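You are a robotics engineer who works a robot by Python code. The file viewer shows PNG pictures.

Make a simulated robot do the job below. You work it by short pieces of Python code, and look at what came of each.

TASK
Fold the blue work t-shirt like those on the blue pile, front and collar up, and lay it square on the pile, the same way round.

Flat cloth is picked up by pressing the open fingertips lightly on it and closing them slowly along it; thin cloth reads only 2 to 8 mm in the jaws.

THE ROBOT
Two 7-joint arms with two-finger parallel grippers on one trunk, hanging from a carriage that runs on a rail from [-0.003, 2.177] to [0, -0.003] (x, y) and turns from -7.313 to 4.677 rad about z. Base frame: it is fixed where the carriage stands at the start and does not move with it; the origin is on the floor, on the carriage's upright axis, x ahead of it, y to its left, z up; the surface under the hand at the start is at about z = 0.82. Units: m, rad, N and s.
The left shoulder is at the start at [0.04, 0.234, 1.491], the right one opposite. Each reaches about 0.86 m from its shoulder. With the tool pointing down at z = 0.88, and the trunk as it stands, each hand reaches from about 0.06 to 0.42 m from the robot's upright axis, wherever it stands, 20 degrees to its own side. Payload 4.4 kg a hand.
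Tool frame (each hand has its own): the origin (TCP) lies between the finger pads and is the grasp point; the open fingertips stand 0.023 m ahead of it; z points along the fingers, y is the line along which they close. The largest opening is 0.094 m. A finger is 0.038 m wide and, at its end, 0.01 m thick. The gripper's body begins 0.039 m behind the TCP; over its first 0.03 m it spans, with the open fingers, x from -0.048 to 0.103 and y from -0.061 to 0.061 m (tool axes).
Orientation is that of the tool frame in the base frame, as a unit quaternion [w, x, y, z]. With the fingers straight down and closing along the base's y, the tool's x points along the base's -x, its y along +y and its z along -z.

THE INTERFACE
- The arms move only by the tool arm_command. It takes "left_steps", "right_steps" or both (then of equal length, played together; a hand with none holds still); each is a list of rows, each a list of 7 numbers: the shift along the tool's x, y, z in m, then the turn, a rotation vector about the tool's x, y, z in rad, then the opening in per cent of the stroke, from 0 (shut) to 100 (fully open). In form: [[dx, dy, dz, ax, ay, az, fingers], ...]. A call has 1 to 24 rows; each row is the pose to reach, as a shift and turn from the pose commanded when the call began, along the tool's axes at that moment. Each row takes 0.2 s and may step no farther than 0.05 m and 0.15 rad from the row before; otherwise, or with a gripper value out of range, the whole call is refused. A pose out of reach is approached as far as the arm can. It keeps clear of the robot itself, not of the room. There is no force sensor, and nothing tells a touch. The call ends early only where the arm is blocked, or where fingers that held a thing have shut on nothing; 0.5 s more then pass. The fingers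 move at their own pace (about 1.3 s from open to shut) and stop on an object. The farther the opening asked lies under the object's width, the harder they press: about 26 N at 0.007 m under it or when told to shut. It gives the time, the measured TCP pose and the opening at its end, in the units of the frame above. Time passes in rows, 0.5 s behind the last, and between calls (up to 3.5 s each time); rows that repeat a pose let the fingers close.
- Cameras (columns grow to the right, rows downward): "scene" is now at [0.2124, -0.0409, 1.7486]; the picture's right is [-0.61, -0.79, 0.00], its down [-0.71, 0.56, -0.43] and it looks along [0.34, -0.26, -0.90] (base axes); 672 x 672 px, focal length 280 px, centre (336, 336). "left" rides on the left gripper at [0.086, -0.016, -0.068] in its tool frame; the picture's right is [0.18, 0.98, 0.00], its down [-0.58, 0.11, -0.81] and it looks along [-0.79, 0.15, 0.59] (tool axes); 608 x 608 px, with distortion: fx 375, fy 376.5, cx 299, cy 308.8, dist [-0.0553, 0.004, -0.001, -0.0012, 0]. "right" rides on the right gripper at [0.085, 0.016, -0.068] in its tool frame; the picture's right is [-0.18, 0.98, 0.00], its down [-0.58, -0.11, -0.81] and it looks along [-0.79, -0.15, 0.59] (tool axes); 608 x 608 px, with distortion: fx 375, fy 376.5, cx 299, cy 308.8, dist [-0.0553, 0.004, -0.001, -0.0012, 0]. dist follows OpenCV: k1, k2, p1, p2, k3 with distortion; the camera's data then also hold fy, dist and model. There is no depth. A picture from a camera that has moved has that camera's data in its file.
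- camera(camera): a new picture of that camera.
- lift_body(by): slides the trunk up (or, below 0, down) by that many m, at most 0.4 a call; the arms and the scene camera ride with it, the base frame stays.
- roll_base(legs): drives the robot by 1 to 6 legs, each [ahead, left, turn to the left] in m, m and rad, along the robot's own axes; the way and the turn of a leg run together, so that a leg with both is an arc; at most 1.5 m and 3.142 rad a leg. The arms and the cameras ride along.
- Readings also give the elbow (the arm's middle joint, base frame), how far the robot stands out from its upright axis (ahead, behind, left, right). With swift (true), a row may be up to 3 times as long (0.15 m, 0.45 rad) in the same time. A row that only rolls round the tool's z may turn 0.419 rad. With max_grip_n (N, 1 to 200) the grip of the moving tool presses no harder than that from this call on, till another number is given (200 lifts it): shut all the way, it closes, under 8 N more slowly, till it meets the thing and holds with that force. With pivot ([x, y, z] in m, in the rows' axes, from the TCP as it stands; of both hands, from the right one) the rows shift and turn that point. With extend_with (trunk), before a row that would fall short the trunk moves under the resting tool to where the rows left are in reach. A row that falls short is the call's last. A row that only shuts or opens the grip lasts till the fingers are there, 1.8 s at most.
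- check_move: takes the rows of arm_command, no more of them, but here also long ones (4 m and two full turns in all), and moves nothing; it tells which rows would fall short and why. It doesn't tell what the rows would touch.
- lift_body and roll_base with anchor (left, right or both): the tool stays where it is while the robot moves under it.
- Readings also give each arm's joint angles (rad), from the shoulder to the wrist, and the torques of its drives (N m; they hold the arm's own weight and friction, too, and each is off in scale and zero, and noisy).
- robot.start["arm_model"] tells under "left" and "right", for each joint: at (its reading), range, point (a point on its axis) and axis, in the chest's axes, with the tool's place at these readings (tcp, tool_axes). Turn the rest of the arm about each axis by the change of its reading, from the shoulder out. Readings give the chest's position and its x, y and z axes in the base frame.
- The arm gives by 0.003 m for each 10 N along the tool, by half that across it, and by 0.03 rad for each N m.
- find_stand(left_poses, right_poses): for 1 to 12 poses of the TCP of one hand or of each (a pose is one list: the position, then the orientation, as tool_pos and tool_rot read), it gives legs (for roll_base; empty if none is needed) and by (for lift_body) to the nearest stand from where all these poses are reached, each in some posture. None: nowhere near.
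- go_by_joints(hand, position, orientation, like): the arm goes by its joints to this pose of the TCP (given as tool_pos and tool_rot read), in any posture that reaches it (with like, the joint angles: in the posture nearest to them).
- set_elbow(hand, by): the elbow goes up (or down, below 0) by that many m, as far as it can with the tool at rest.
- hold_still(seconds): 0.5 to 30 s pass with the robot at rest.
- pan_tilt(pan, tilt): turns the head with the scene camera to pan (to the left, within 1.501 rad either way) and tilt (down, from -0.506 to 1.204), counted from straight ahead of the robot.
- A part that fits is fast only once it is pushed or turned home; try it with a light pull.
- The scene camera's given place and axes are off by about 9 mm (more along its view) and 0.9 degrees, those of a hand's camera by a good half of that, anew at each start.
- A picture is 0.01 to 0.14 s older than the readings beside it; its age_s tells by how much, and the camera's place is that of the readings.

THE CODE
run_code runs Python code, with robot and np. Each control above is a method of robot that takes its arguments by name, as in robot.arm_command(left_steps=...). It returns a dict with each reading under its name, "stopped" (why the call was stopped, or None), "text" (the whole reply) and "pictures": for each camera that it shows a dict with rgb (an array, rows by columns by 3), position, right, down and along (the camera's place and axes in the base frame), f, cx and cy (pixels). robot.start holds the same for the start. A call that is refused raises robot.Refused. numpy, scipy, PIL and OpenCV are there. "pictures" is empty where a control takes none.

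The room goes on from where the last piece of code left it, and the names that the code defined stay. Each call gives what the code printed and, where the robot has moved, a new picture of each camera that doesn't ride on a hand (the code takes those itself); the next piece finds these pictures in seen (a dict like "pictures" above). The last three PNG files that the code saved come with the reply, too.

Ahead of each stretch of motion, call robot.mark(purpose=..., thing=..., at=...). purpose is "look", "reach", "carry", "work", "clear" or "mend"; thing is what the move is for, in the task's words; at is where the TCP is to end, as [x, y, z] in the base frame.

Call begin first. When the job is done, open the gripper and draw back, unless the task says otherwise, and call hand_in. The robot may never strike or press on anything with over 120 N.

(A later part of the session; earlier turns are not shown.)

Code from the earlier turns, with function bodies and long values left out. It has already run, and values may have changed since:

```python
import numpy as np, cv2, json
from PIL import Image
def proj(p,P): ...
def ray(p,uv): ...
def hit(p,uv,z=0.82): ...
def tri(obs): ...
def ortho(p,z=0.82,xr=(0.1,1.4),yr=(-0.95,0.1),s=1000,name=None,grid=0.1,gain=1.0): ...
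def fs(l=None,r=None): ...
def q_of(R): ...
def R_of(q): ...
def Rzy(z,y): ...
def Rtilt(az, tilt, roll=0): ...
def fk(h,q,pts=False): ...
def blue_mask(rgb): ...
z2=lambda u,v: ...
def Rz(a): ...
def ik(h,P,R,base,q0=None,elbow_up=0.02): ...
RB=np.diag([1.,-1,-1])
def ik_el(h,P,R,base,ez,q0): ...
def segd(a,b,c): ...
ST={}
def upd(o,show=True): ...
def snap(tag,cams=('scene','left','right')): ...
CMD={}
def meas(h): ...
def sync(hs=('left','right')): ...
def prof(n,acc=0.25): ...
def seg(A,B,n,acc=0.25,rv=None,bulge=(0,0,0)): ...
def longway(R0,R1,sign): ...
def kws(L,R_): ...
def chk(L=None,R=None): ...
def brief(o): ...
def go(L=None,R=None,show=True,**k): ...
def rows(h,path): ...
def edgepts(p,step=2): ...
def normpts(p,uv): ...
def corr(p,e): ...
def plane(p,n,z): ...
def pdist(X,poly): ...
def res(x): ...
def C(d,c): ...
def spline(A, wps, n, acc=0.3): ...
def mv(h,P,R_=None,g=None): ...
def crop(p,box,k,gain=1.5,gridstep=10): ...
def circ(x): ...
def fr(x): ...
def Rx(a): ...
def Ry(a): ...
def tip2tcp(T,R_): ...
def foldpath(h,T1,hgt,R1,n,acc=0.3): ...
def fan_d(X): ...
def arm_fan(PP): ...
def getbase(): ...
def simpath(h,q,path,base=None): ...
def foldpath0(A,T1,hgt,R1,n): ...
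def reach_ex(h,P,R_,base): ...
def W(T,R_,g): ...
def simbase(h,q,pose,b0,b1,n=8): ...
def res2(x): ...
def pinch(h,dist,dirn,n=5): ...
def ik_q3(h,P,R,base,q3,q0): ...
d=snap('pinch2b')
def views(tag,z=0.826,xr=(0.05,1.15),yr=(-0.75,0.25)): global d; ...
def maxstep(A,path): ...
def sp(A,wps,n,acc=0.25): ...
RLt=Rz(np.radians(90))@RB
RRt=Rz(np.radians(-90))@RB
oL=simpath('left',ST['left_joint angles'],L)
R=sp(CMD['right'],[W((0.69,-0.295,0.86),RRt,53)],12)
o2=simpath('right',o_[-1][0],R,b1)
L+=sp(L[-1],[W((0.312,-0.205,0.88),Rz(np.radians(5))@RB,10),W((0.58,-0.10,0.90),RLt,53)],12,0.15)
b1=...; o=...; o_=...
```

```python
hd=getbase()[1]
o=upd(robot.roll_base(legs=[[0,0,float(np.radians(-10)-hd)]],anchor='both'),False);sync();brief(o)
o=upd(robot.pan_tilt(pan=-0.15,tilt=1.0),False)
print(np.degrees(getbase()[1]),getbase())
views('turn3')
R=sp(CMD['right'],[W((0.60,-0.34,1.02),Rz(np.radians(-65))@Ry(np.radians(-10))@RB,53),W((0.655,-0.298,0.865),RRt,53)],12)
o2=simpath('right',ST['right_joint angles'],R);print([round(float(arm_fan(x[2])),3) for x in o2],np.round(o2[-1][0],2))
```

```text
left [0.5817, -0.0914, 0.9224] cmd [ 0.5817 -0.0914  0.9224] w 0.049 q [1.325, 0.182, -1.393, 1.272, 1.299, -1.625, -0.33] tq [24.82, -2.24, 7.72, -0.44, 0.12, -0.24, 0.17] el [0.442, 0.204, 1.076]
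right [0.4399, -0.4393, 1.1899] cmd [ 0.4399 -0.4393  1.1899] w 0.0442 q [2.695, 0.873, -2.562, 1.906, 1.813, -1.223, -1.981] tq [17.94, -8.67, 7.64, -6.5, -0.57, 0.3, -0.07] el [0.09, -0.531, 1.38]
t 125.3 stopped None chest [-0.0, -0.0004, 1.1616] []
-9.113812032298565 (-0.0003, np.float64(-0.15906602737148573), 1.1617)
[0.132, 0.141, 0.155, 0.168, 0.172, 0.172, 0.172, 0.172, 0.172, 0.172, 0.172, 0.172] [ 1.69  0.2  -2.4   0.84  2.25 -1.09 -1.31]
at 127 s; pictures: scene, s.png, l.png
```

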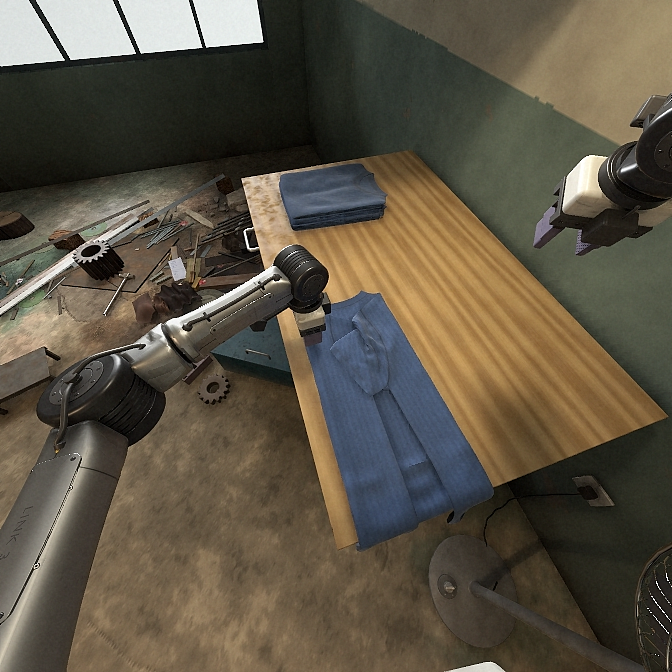

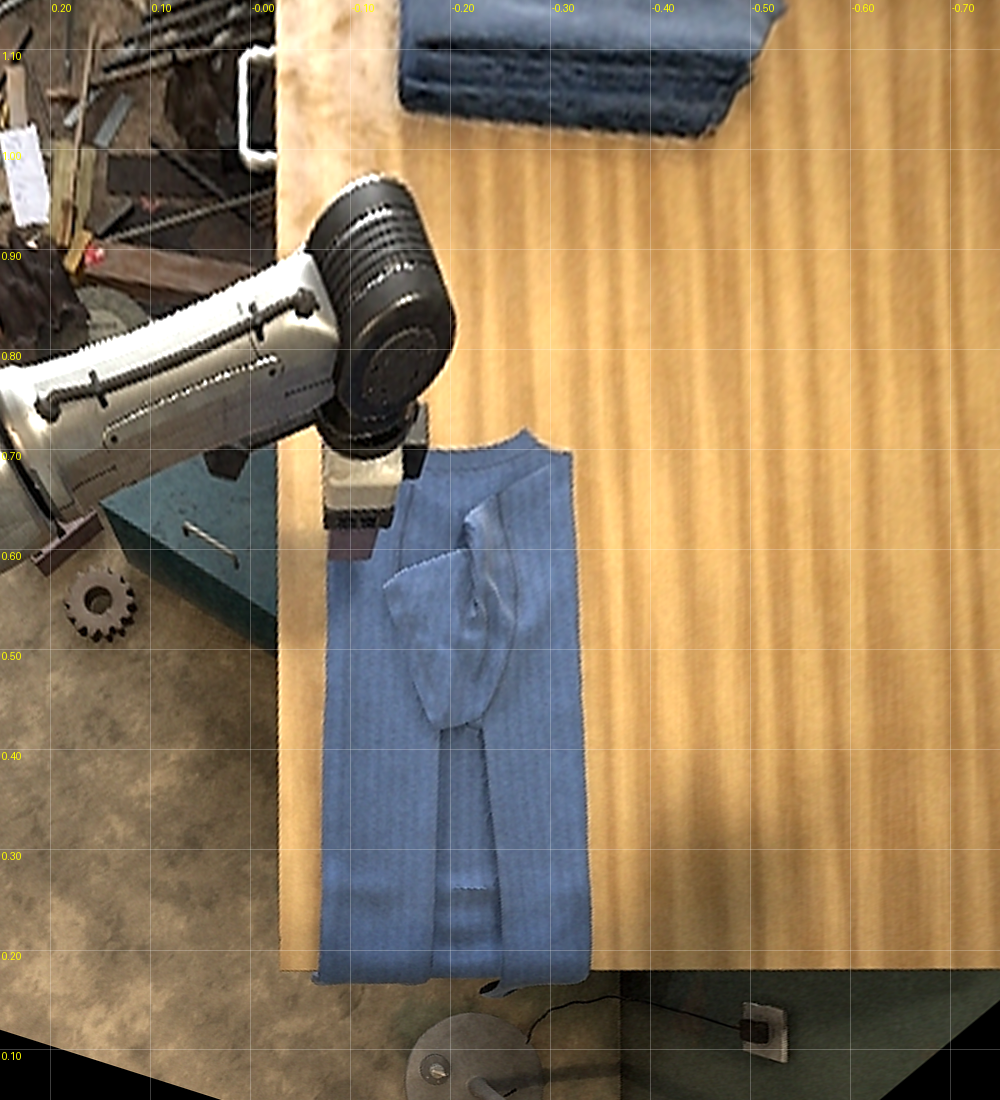

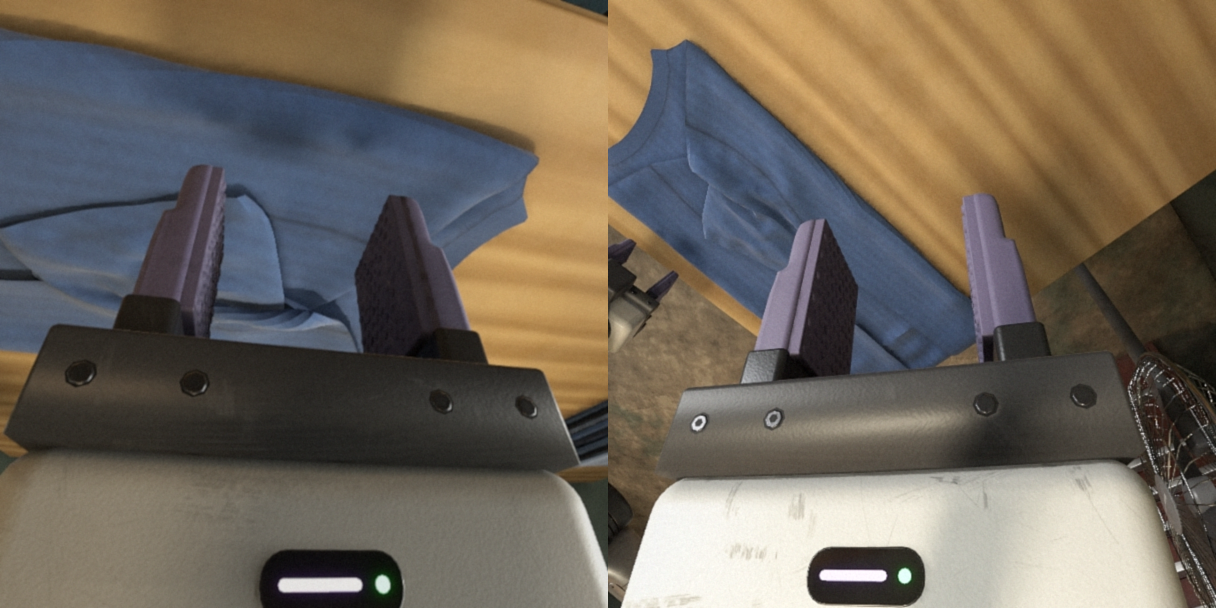

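```python
print(hit(C(d,'left'),(538,158),0.826),hit(C(d,'left'),(527,218),0.823),hit(C(d,'right'),(79,41),0.826))
R=sp(CMD['right'],[W((0.60,-0.34,1.0),Rz(np.radians(-68))@Ry(np.radians(-8))@RB,55),W((0.653,-0.298,0.86),RRt,55)],14)
L=seg(CMD['left'],W((0.659,-0.104,0.86),RLt,55),len(R),0.4)
o=chk(L,R)
if 'short' not in o['text']:
    robot.mark(purpose="reach",thing="blue work t-shirt (shoulders)",at=[0.655,-0.30,0.845])
    go(L,R);views('hover4')
    a=ortho(C(d,'left'),z=0.826,xr=(0.55,0.78),yr=(-0.22,-0.02),s=3000,gain=1.6,grid=0.05)
    b=ortho(C(d,'right'),z=0.826,xr=(0.55,0.78),yr=(-0.39,-0.19),s=3000,gain=1.6,grid=0.05)
    Image.fromarray(np.hstack([np.array(a),np.array(b)])).save('s.png')
```

```text
[ 0.69966359 -0.08270287  0.826     ] [ 0.7225982  -0.11913186  0.823     ] [ 0.69267471 -0.31522447  0.826     ]
CHECK every row is in reach
left [0.659, -0.1037, 0.8828] cmd [ 0.659 -0.104  0.883] w 0.0518 q [1.328, -0.024, -1.4, 0.71, 1.278, -1.497, -0.688] tq [25.94, -3.4, 4.71, -0.4, 0.1, -0.26, 0.32] el [0.43, 0.128, 1.077]
right [0.6531, -0.298, 0.8835] cmd [ 0.653 -0.298  0.883] w 0.0502 q [1.58, 0.284, -2.07, 0.85, 1.922, -1.21, -1.23] tq [33.46, -0.43, 5.76, -3.68, -0.29, 0.17, -0.11] el [0.353, -0.3739, 1.15]
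t 130.1 stopped None chest [-0.0, -0.0004, 1.1618] ["left joints allow a turn about the tool's z of: [2.269, -3.665]", "right joints allow a turn about the tool's z of: [4.363, -1.745]"]
at 130 s; pictures: scene, l.png, s.png
```

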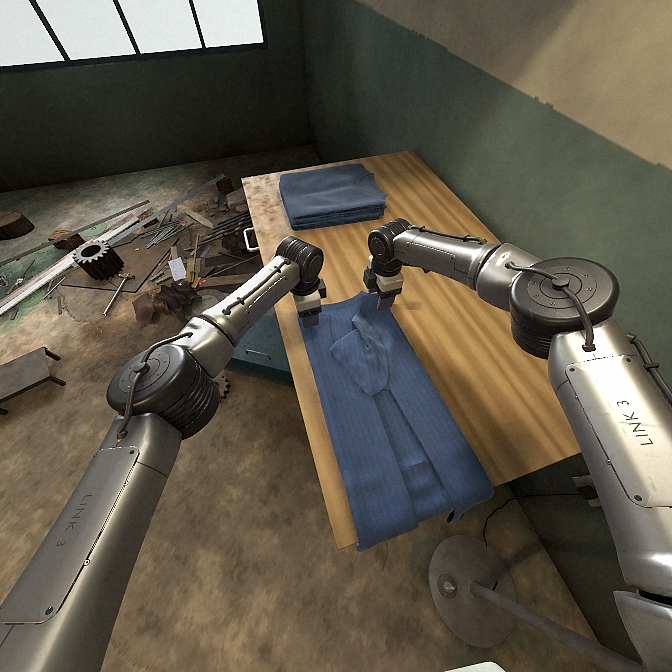

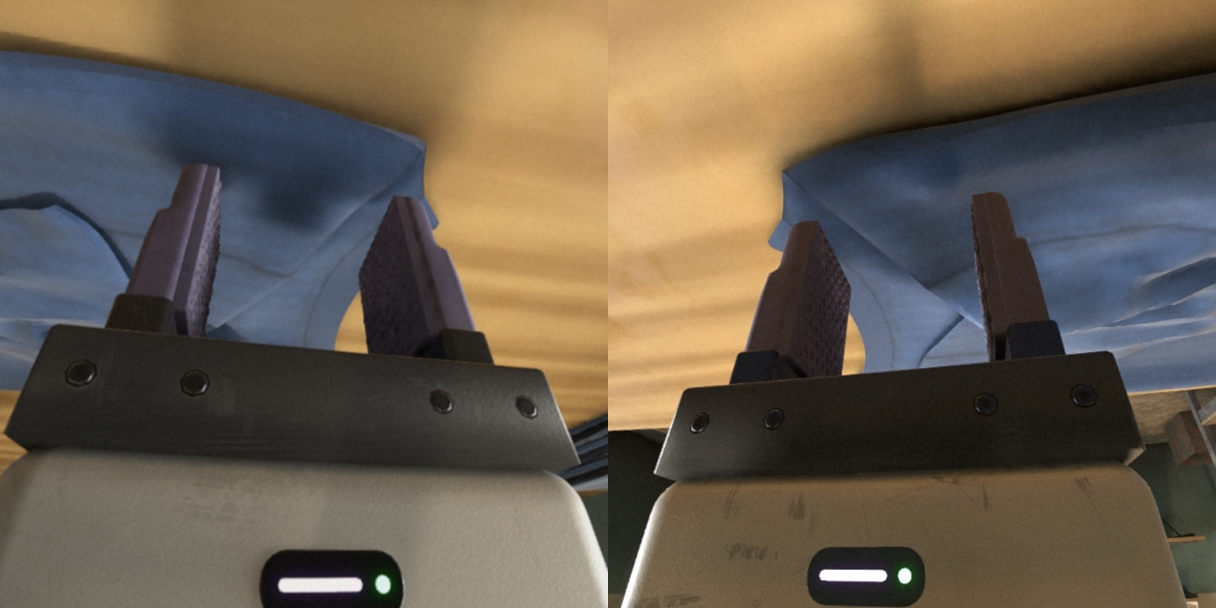

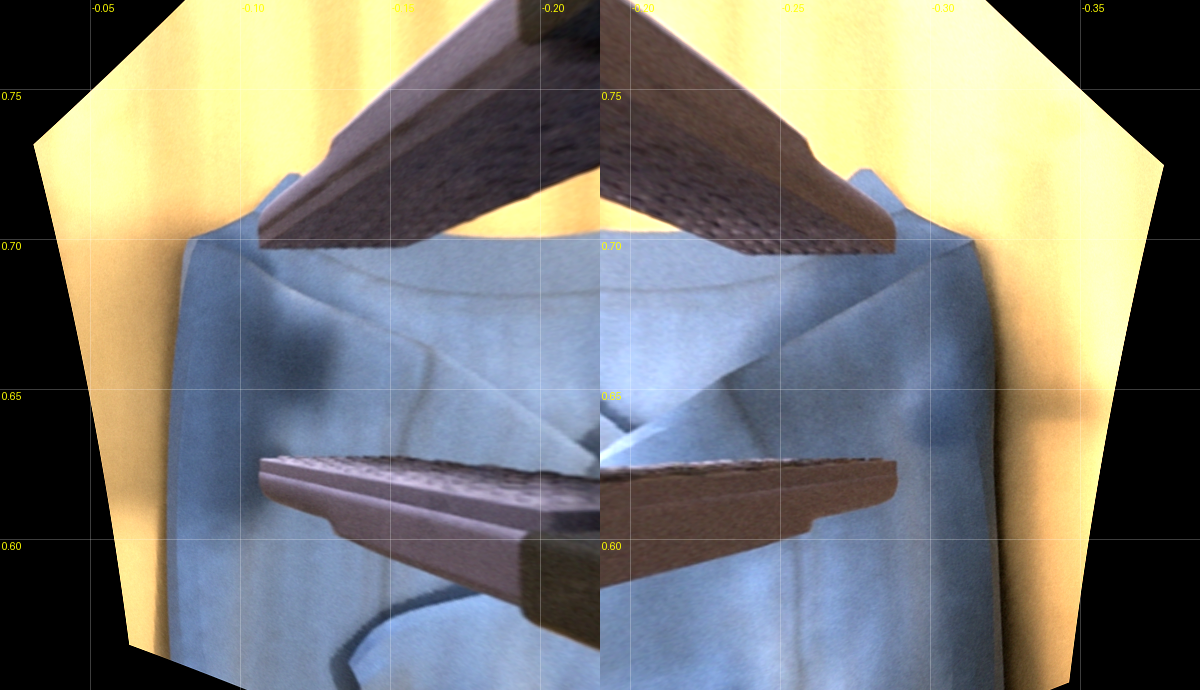

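```python
L=seg(CMD['left'],(np.array([0.657,-0.103,0.8445]),RLt,55),6,0.45)
R=seg(CMD['right'],(np.array([0.657,-0.295,0.8445]),RRt,55),6,0.45)
o=go(L,R)
if o['stopped'] is None:
    go(pinch('left',0.019,(-1,0,0),5),pinch('right',0.019,(-1,0,0),5));views('pinch4')
```

```text
left [0.6577, -0.1036, 0.8474] cmd [ 0.657  -0.103   0.8445] w 0.0522 q [1.281, -0.052, -1.408, 0.644, 1.255, -1.443, -0.719] tq [21.9, -1.91, 3.01, -1.23, 0.01, 0.01, 0.23] el [0.422, 0.119, 1.06]
right [0.6579, -0.2947, 0.8478] cmd [ 0.657  -0.295   0.8445] w 0.0502 q [1.51, 0.23, -2.086, 0.744, 1.939, -1.178, -1.278] tq [30.17, -0.33, 3.93, -3.41, -0.14, 0.64, 0.02] el [0.358, -0.355, 1.124]
t 131.7 stopped None chest [0.0005, -0.0005, 1.162] ["left joints allow a turn about the tool's z of: [2.269, -3.84]", "right joints allow a turn about the tool's z of: [4.363, -1.745]"]
left [0.6399, -0.104, 0.8476] cmd [ 0.638  -0.103   0.8445] w 0.0051 q [1.262, 0.01, -1.41, 0.808, 1.241, -1.468, -0.625] tq [22.23, -2.34, 4.32, -0.54, 0.22, -0.38, 0.22] el [0.426, 0.141, 1.053]
right [0.6402, -0.2941, 0.8482] cmd [ 0.638  -0.295   0.8445] w 0.007 q [1.546, 0.302, -2.1, 0.918, 1.895, -1.129, -1.183] tq [29.2, 0.74, 4.57, -2.3, -0.08, -0.34, 0.02] el [0.349, -0.381, 1.137]
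t 133.4 stopped None chest [0.001, -0.0006, 1.1617] ["left joints allow a turn about the tool's z of: [2.269, -3.665]", "right joints allow a turn about the tool's z of: [4.189, -1.745]"]
at 133 s; pictures: scene, s.png, l.png
```

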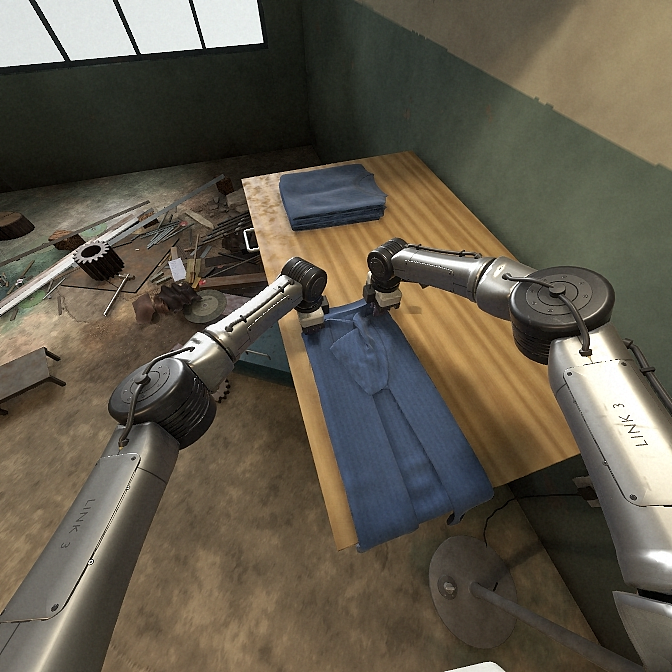

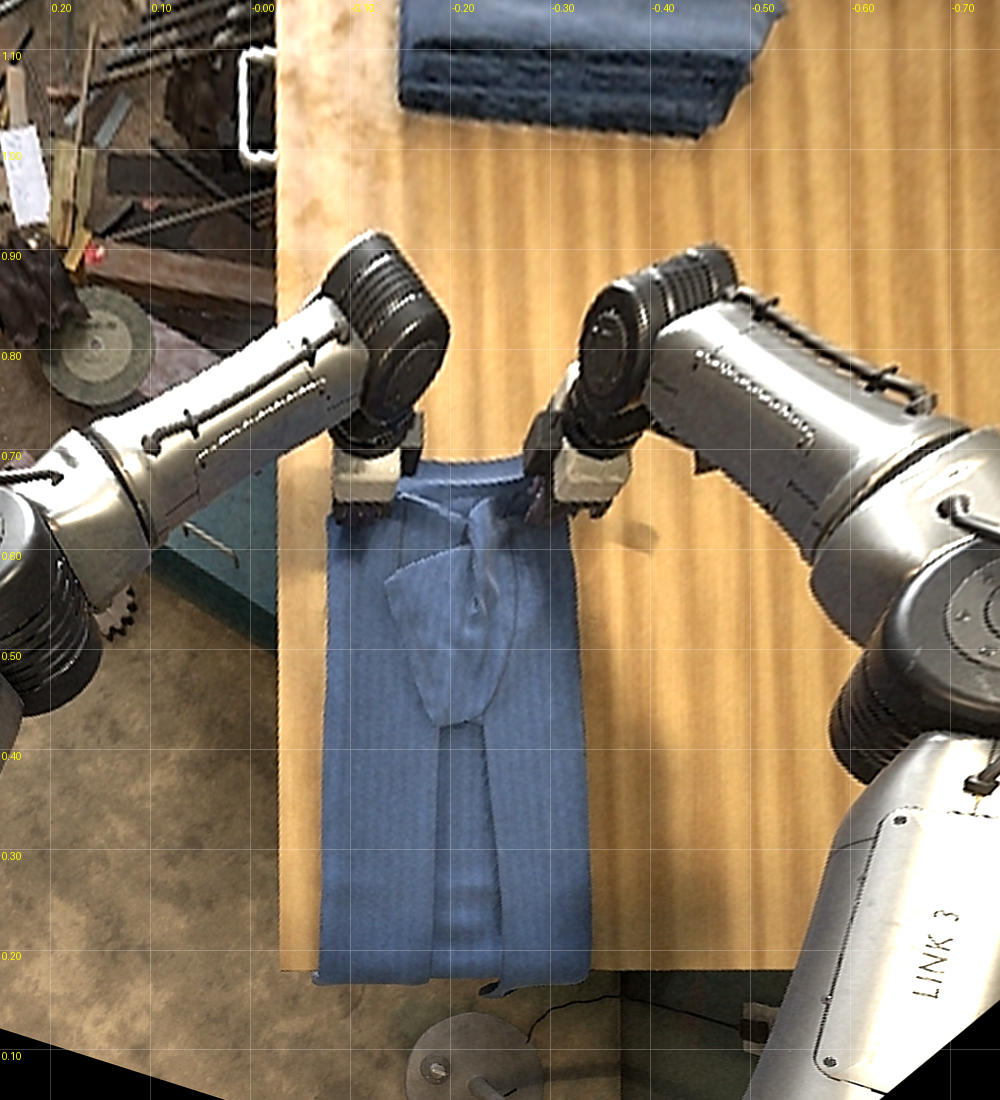

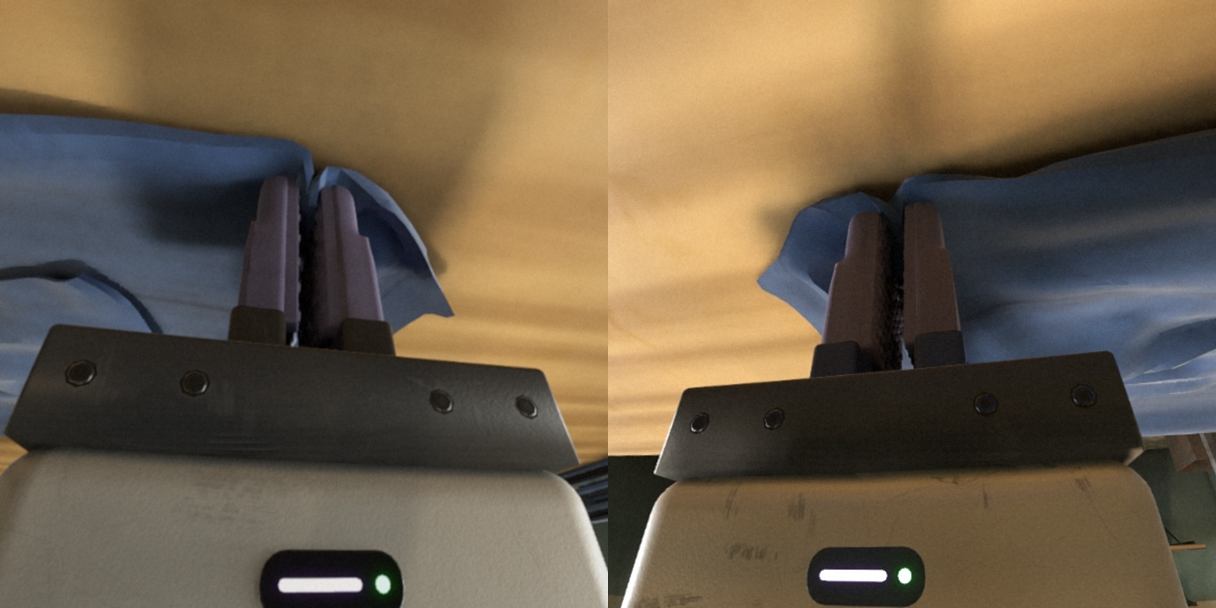

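```python
robot.mark(purpose="work",thing="blue work t-shirt (fold the collar end over to the hem)",at=[0.73,-0.20,1.085])
o=upd(robot.lift_body(by=0.22),False);sync();brief(o)
views('lift4',yr=(-0.6,0.15))
```

```text
left [0.6373, -0.1033, 1.0637] cmd [ 0.6373 -0.1033  1.0637] w 0.0051 q [1.265, 0.014, -1.431, 0.812, 1.257, -1.457, -0.62] tq [26.81, -1.51, 5.14, -0.22, 0.09, -0.34, 0.31] el [0.427, 0.142, 1.272]
right [0.6375, -0.2944, 1.0641] cmd [ 0.6375 -0.2944  1.0641] w 0.0061 q [1.55, 0.3, -2.117, 0.92, 1.913, -1.122, -1.187] tq [33.84, 0.66, 5.86, -3.64, -0.2, -0.03, 0.05] el [0.349, -0.3799, 1.357]
t 136.6 stopped None chest [-0.0001, -0.0003, 1.3807] []
at 137 s; pictures: scene, s.png, l.png
```

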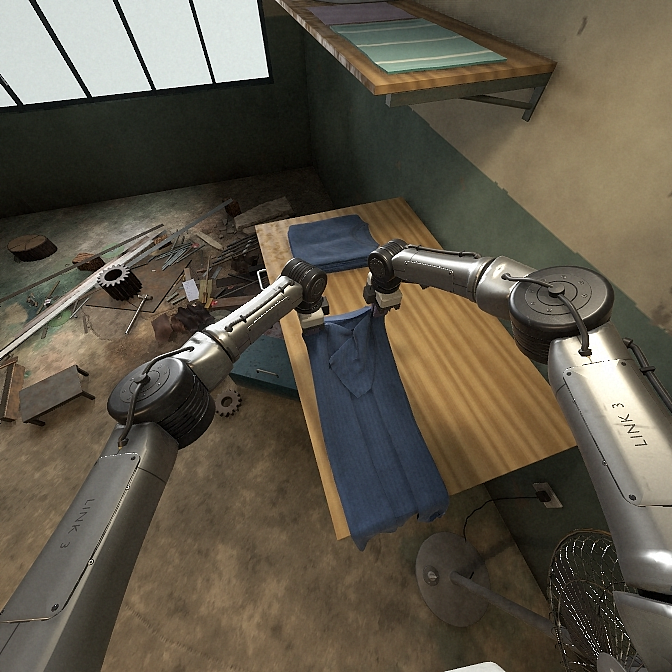

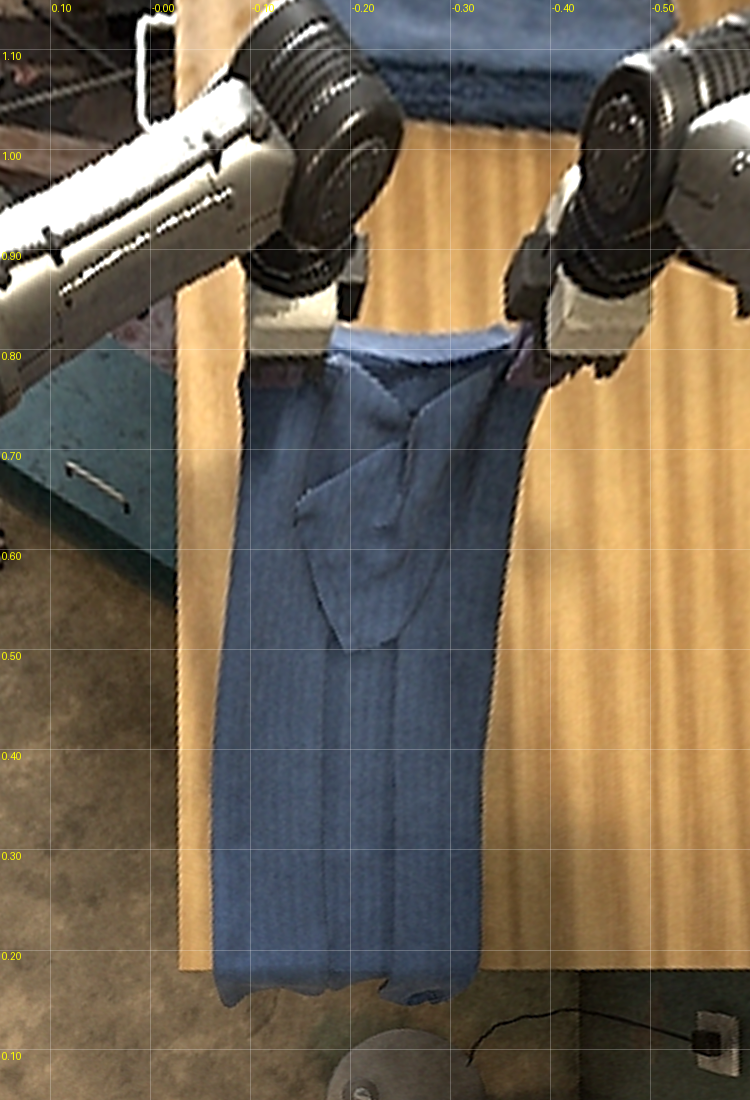

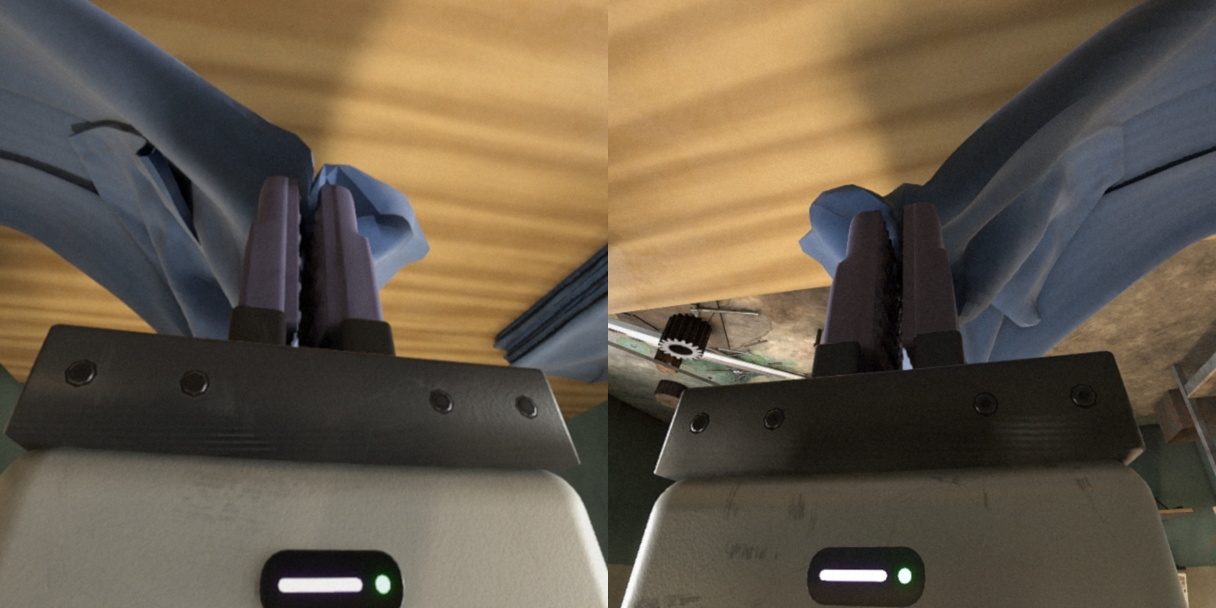

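```python
T35=Ry(np.radians(-36))
L=seg(CMD['left'],(np.array([0.748,-0.102,1.09]),T35@RLt,0),9,0.4)
R=seg(CMD['right'],(np.array([0.748,-0.296,1.09]),T35@RRt,0),9,0.4)
o=chk(L,R)
if 'short' not in o['text']:
    go(L,R);views('out4',yr=(-0.6,0.15))
```

```text
CHECK every row is in reach
left [0.7491, -0.1012, 1.0912] cmd [ 0.748 -0.102  1.09 ] w 0.0048 q [1.312, -0.031, -1.546, 0.674, 0.831, -1.026, -0.492] tq [26.67, -1.71, 4.69, -0.97, -0.4, 0.03, 0.32] el [0.427, 0.125, 1.287]
right [0.7484, -0.2964, 1.0901] cmd [ 0.748 -0.296  1.09 ] w 0.0061 q [1.513, 0.237, -2.119, 0.763, 1.641, -0.572, -1.054] tq [35.0, -0.22, 4.89, -4.96, -0.52, 0.88, 0.05] el [0.357, -0.358, 1.344]
t 139.7 stopped None chest [-0.0001, -0.0002, 1.381] ["left joints allow a turn about the tool's z of: [2.618, -3.84]", "right joints allow a turn about the tool's z of: [4.189, -1.92]"]
at 140 s; pictures: scene, s.png, l.png
```

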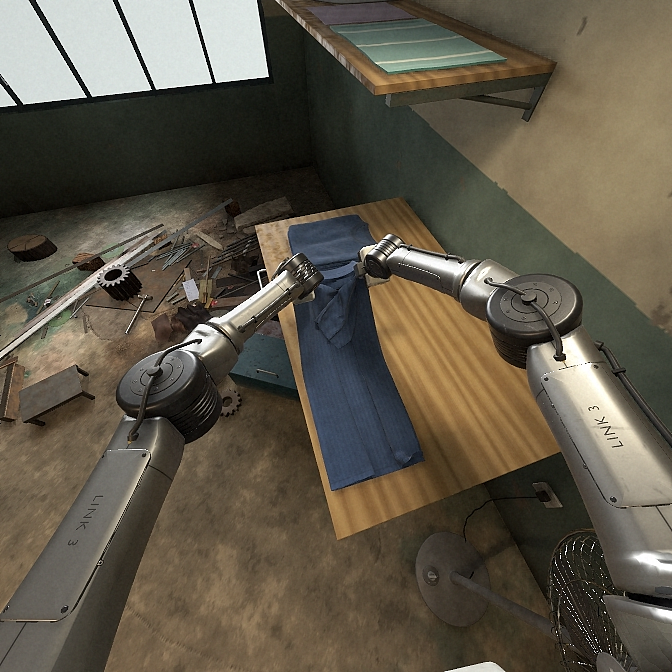

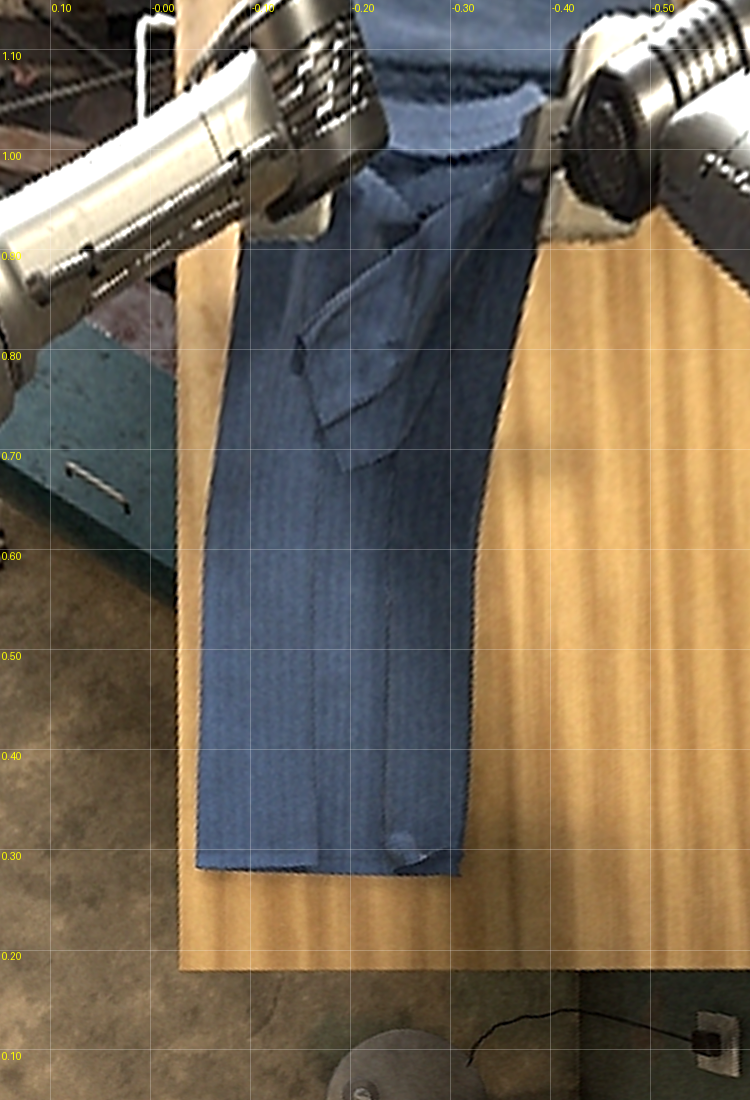

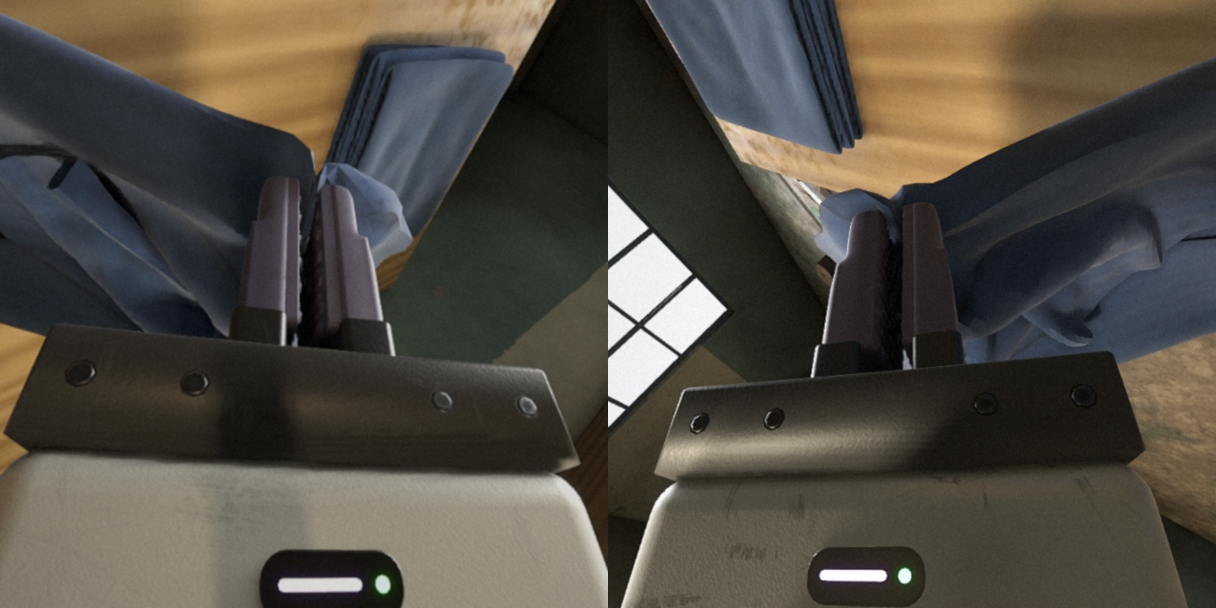

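```python
def tl(t,R_,yaw=0): return Rz(np.radians(yaw))@Ry(np.radians(-t))@R_
L=sp(CMD['left'],[W((0.66,-0.097,1.035),tl(36,RLt,-1),0),W((0.56,-0.092,0.985),tl(35,RLt,-2),0),W((0.45,-0.087,0.925),tl(33,RLt,-2),0),W((0.375,-0.084,0.875),tl(30,RLt,-2),0),W((0.346,-0.083,0.85),tl(28,RLt,-2),0)],17,0.25)
R=sp(CMD['right'],[W((0.655,-0.291,1.035),tl(36,RRt,-1),0),W((0.553,-0.286,0.985),tl(35,RRt,-2),0),W((0.442,-0.281,0.925),tl(33,RRt,-2),0),W((0.367,-0.278,0.875),tl(30,RRt,-2),0),W((0.338,-0.277,0.85),tl(28,RRt,-2),0)],len(L),0.25)
o_=simpath('right',ST['right_joint angles'],R);cl=min(arm_fan(x[2]) for x in o_);print(len(L),len(R),cl,np.round(o_[-1][0],2),np.round(o_[-1][2][3],2))
o=chk(L,R)
if 'short' not in o['text'] and cl>0.11:
    robot.mark(purpose="work",thing="blue work t-shirt (fold the collar end over to the hem)",at=[0.33,-0.18,0.87])
    go(L,R);views('fold4',yr=(-0.6,0.15))
```

```text
17 17 0.20440340269910398 [ 1.17  0.71 -2.34  1.95  0.09 -0.97  0.4 ] [ 0.23 -0.51  1.24]
CHECK every row is in reach
left [0.3367, -0.0832, 0.8704] cmd [ 0.3352 -0.0826  0.8703] w 0.0048 q [0.831, 0.168, -1.906, 1.691, 0.288, -1.484, 0.408] tq [14.22, -3.44, 5.4, 2.04, -0.02, -0.37, 0.22] el [0.348, 0.215, 1.122]
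right [0.3272, -0.2757, 0.8723] cmd [ 0.3272 -0.2766  0.8703] w 0.0048 q [1.038, 0.789, -2.147, 1.958, 0.112, -0.983, 0.234] tq [17.57, 3.08, 4.51, 6.23, -0.39, -0.14, -0.09] el [0.195, -0.519, 1.223]
t 143.9 stopped None chest [0.0002, -0.0003, 1.3815] ["left joints allow a turn about the tool's z of: [4.014, -3.665]", "right joints allow a turn about the tool's z of: [4.887, -3.491]"]
at 144 s; pictures: scene, s.png, l.png
```

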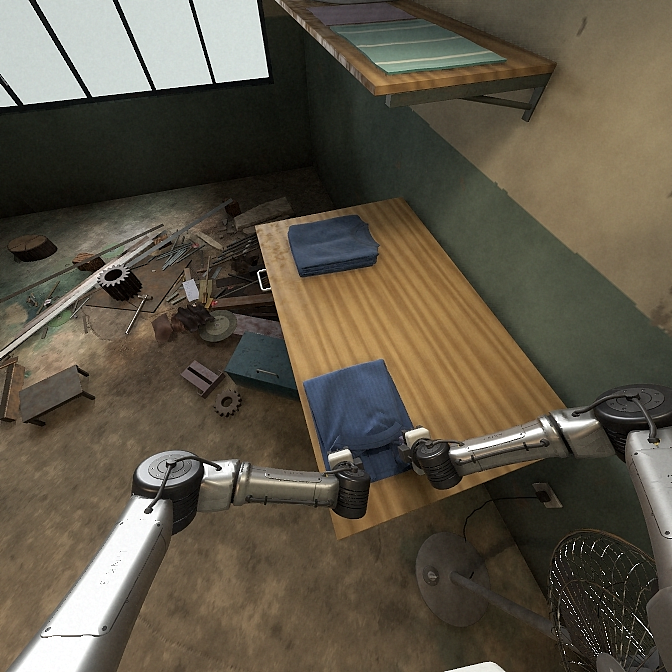

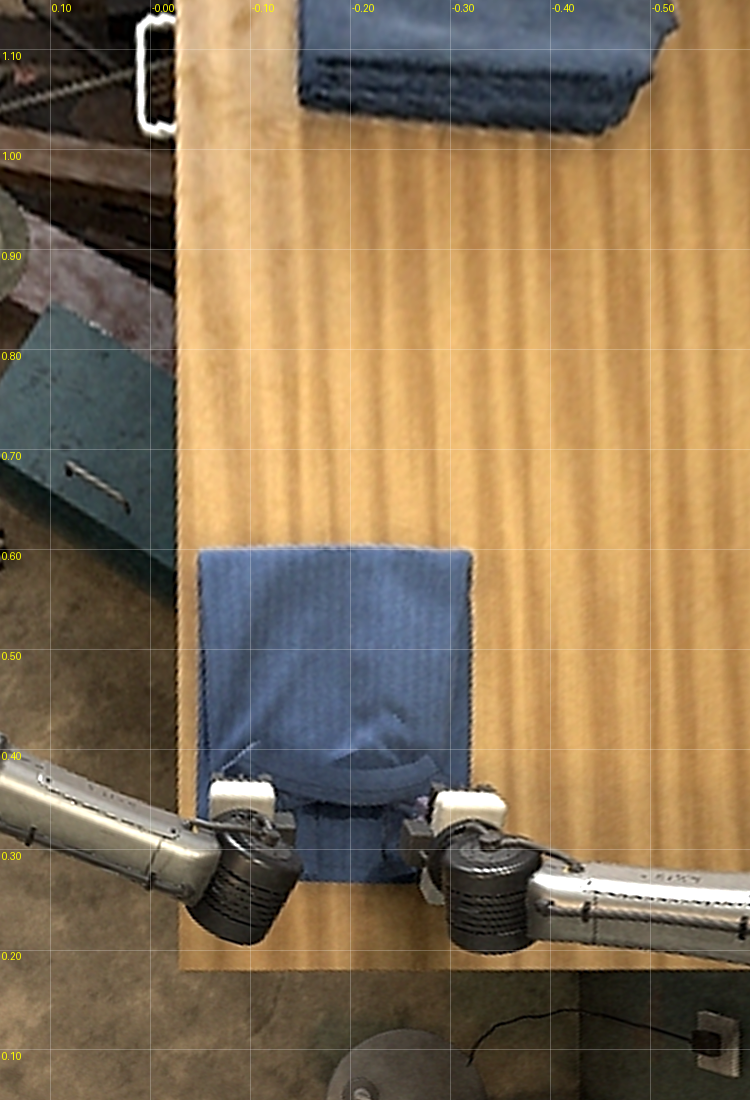

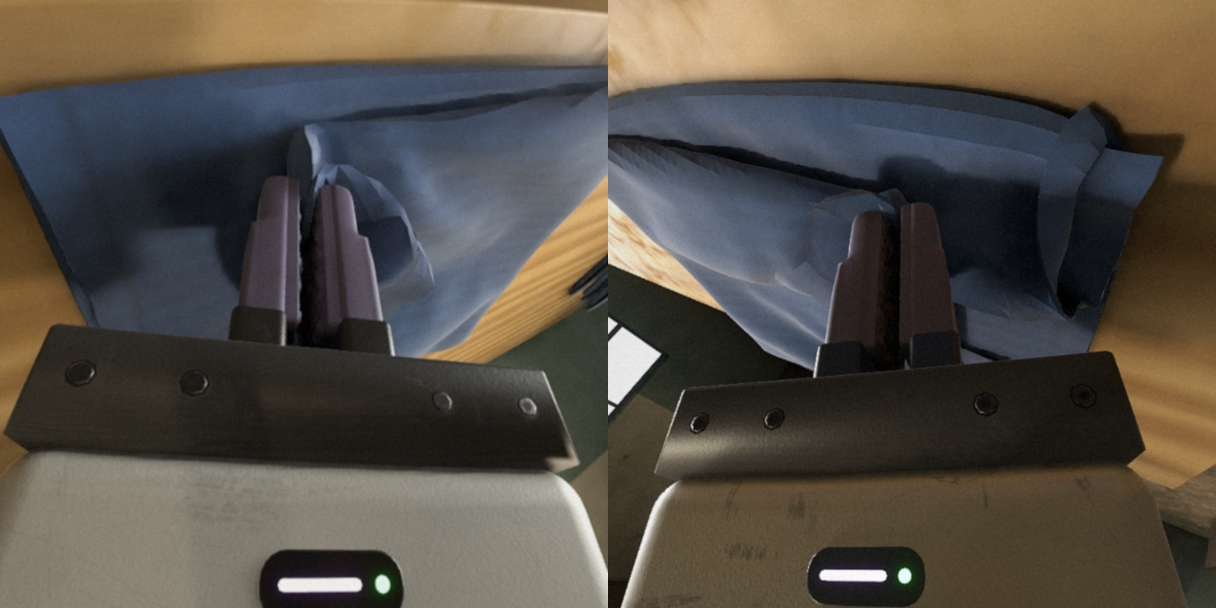

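```python
L=[mv('left',CMD['left'][0]+[-0.001*i,0,0.001*i],None,g) for i,g in enumerate((20,32,32))]
R=[mv('right',CMD['right'][0]+[-0.001*i,0,0.001*i],None,g) for i,g in enumerate((20,32,32))]
L+=sp(L[-1],[W((0.328,-0.083,0.885),tl(22,RLt,-2),32),W((0.37,-0.095,0.905),tl(10,RLt,-2),20),W((0.415,-0.108,0.895),tl(0,RLt,-2),14)],10)
R+=sp(R[-1],[W((0.32,-0.277,0.885),tl(22,RRt,-2),32),W((0.365,-0.27,0.905),tl(10,RRt,-2),20),W((0.41,-0.262,0.895),tl(0,RRt,-2),14)],len(L)-3)
o=chk(L,R)
if 'short' not in o['text']:
    robot.mark(purpose="clear",thing="blue work t-shirt (shoulders)",at=[0.41,-0.18,0.92])
    go(L,R);views('rel4',yr=(-0.6,0.15))
    ims=[ortho(C(d,c),z=0.845,xr=(0.24,0.64),yr=(-0.35,-0.02),s=1600,gain=1.7,grid=0.05) for c in('scene','left','right')]
    Image.fromarray(np.hstack([np.array(i) for i in ims])).save('s.png')
```

```text
CHECK every row is in reach
left [0.416, -0.1083, 0.9183] cmd [ 0.415 -0.108  0.918] w 0.0147 q [0.949, 0.166, -1.628, 1.47, 0.965, -1.367, -0.061] tq [18.55, -3.46, 6.41, 1.57, 0.06, -0.29, 0.31] el [0.381, 0.207, 1.162]
right [0.41, -0.261, 0.9198] cmd [ 0.41  -0.262  0.918] w 0.0134 q [1.314, 0.616, -2.119, 1.714, 1.199, -0.934, -0.414] tq [24.72, 1.18, 6.37, 3.3, -0.25, -0.02, -0.02] el [0.274, -0.479, 1.284]
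t 148.0 stopped None chest [0.0001, -0.0002, 1.3816] ["left joints allow a turn about the tool's z of: [3.142, -3.665]", "right joints allow a turn about the tool's z of: [3.665, -2.618]"]
at 148 s; pictures: scene, l.png, s.png
```

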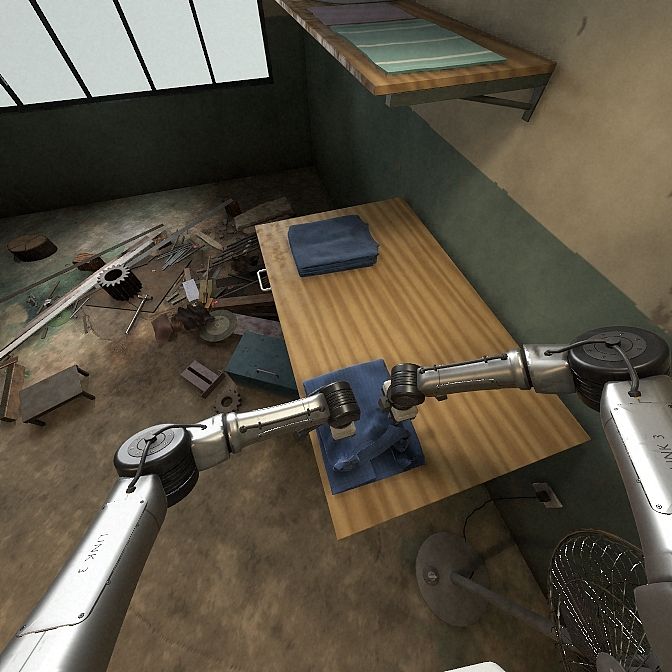

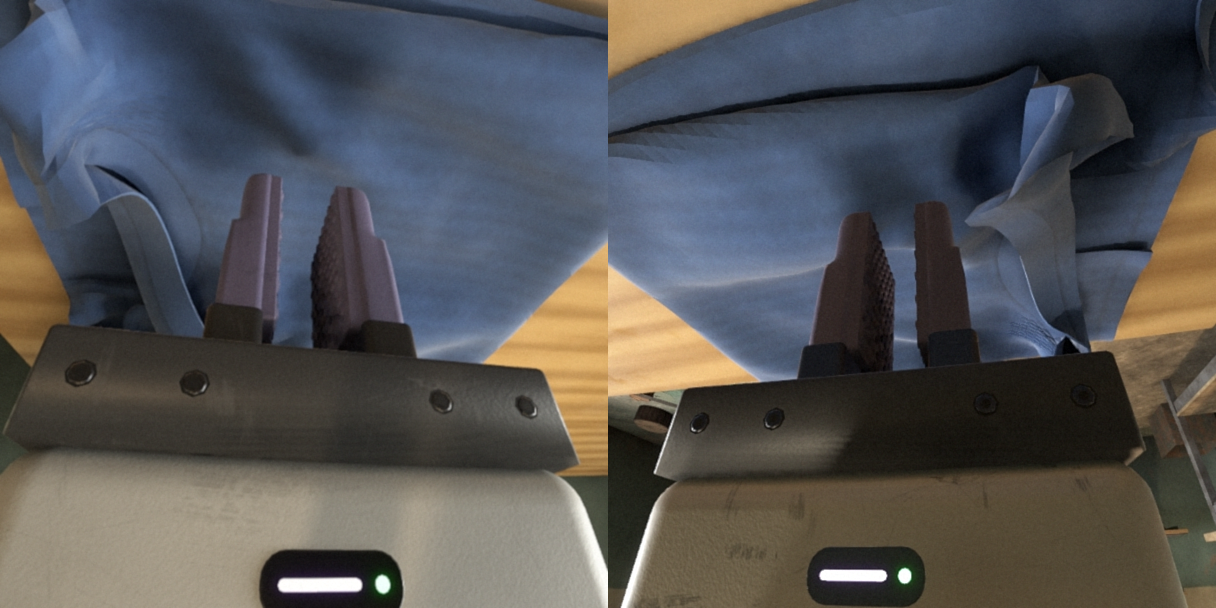

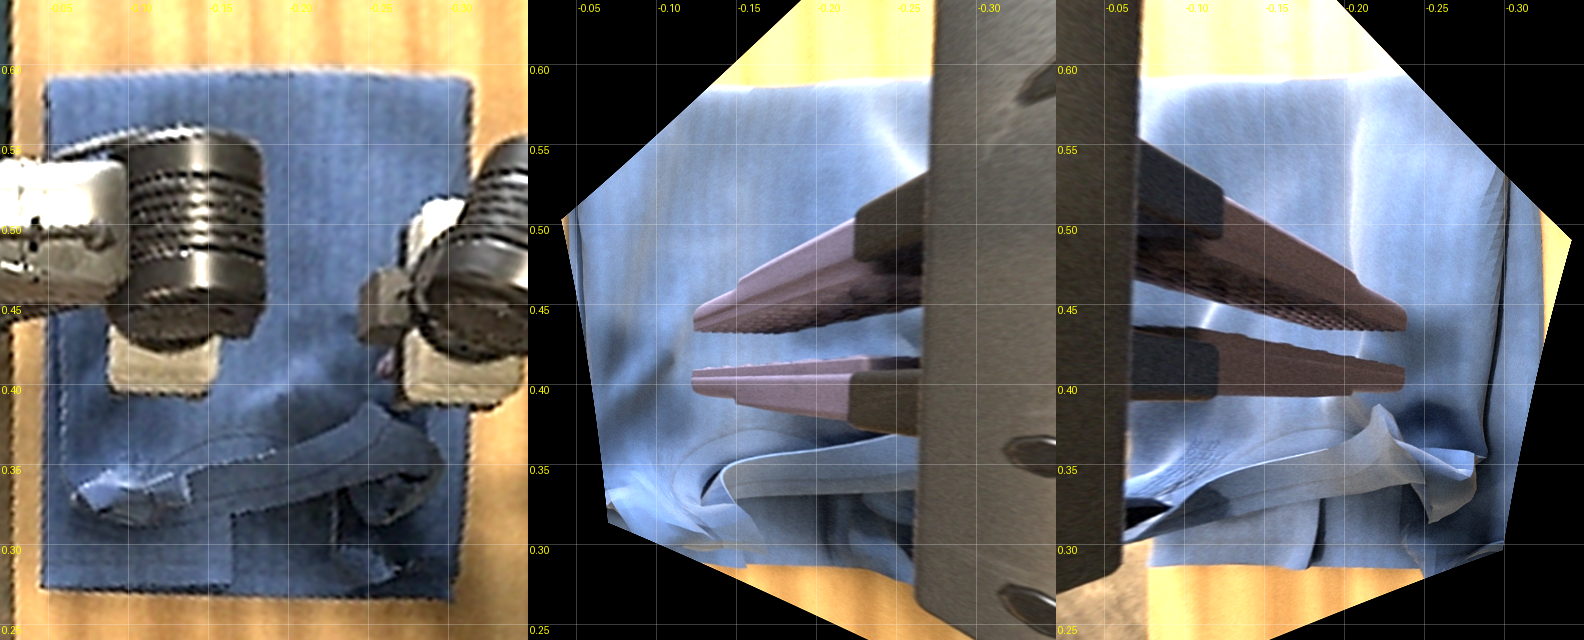

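```python
RLu=tl(0,RLt,-2);RRu=tl(0,RRt,-2)
L=seg(CMD['left'],W((0.40,-0.098,0.843),RLu,14),5,0.4)
R=seg(CMD['right'],W((0.418,-0.262,0.847),RRu,14),5,0.4)
L+=sp(L[-1],[W((0.35,-0.096,0.838),RLu,14),W((0.27,-0.092,0.836),RLu,14),W((0.245,-0.09,0.843),RLu,14),W((0.25,-0.085,0.90),RLu,14)],13,0.2)
R+=sp(R[-1],[W((0.36,-0.265,0.841),RRu,14),W((0.27,-0.268,0.838),RRu,14),W((0.24,-0.268,0.845),RRu,14),W((0.245,-0.275,0.90),RRu,14)],13,0.2)
o_=simpath('right',ST['right_joint angles'],R);cl=min(arm_fan(x[2]) for x in o_);print(len(L),len(R),cl,np.round(o_[-1][0],2),np.round(o_[-1][2][3],2))
o=chk(L,R)
if 'short' not in o['text'] and cl>0.11:
    robot.mark(purpose="work",thing="blue work t-shirt (smooth the collar)",at=[0.245,-0.18,0.865])
    go(L,R);views('smooth4',yr=(-0.6,0.15))
    ims=[ortho(C(d,c),z=0.838,xr=(0.2,0.64),yr=(-0.35,-0.02),s=1600,gain=1.7,grid=0.05) for c in('scene','left','right')]
    Image.fromarray(np.hstack([np.array(i) for i in ims])).save('s.png')
```

```text
18 18 0.1864380963880776 [ 1.21  0.86 -2.22  2.17  0.75 -1.03 -0.06] [ 0.2  -0.54  1.27]
CHECK every row is in reach
left [0.2506, -0.0845, 0.9232] cmd [ 0.25  -0.085  0.923] w 0.0128 q [0.801, 0.202, -1.744, 1.892, 0.747, -1.536, 0.326] tq [13.53, -3.85, 5.52, 2.46, 0.18, -0.24, 0.29] el [0.345, 0.227, 1.118]
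right [0.2446, -0.2744, 0.9253] cmd [ 0.245 -0.275  0.923] w 0.0134 q [1.154, 0.887, -2.136, 2.175, 0.759, -1.073, -0.108] tq [16.53, 3.08, 5.92, 6.51, -0.06, -0.12, 0.0] el [0.184, -0.544, 1.262]
t 152.0 stopped None chest [0.0001, -0.0002, 1.3818] ["left joints allow a turn about the tool's z of: [4.014, -3.665]", "right joints allow a turn about the tool's z of: [4.887, -3.142]"]
at 152 s; pictures: scene, l.png, s.png
```

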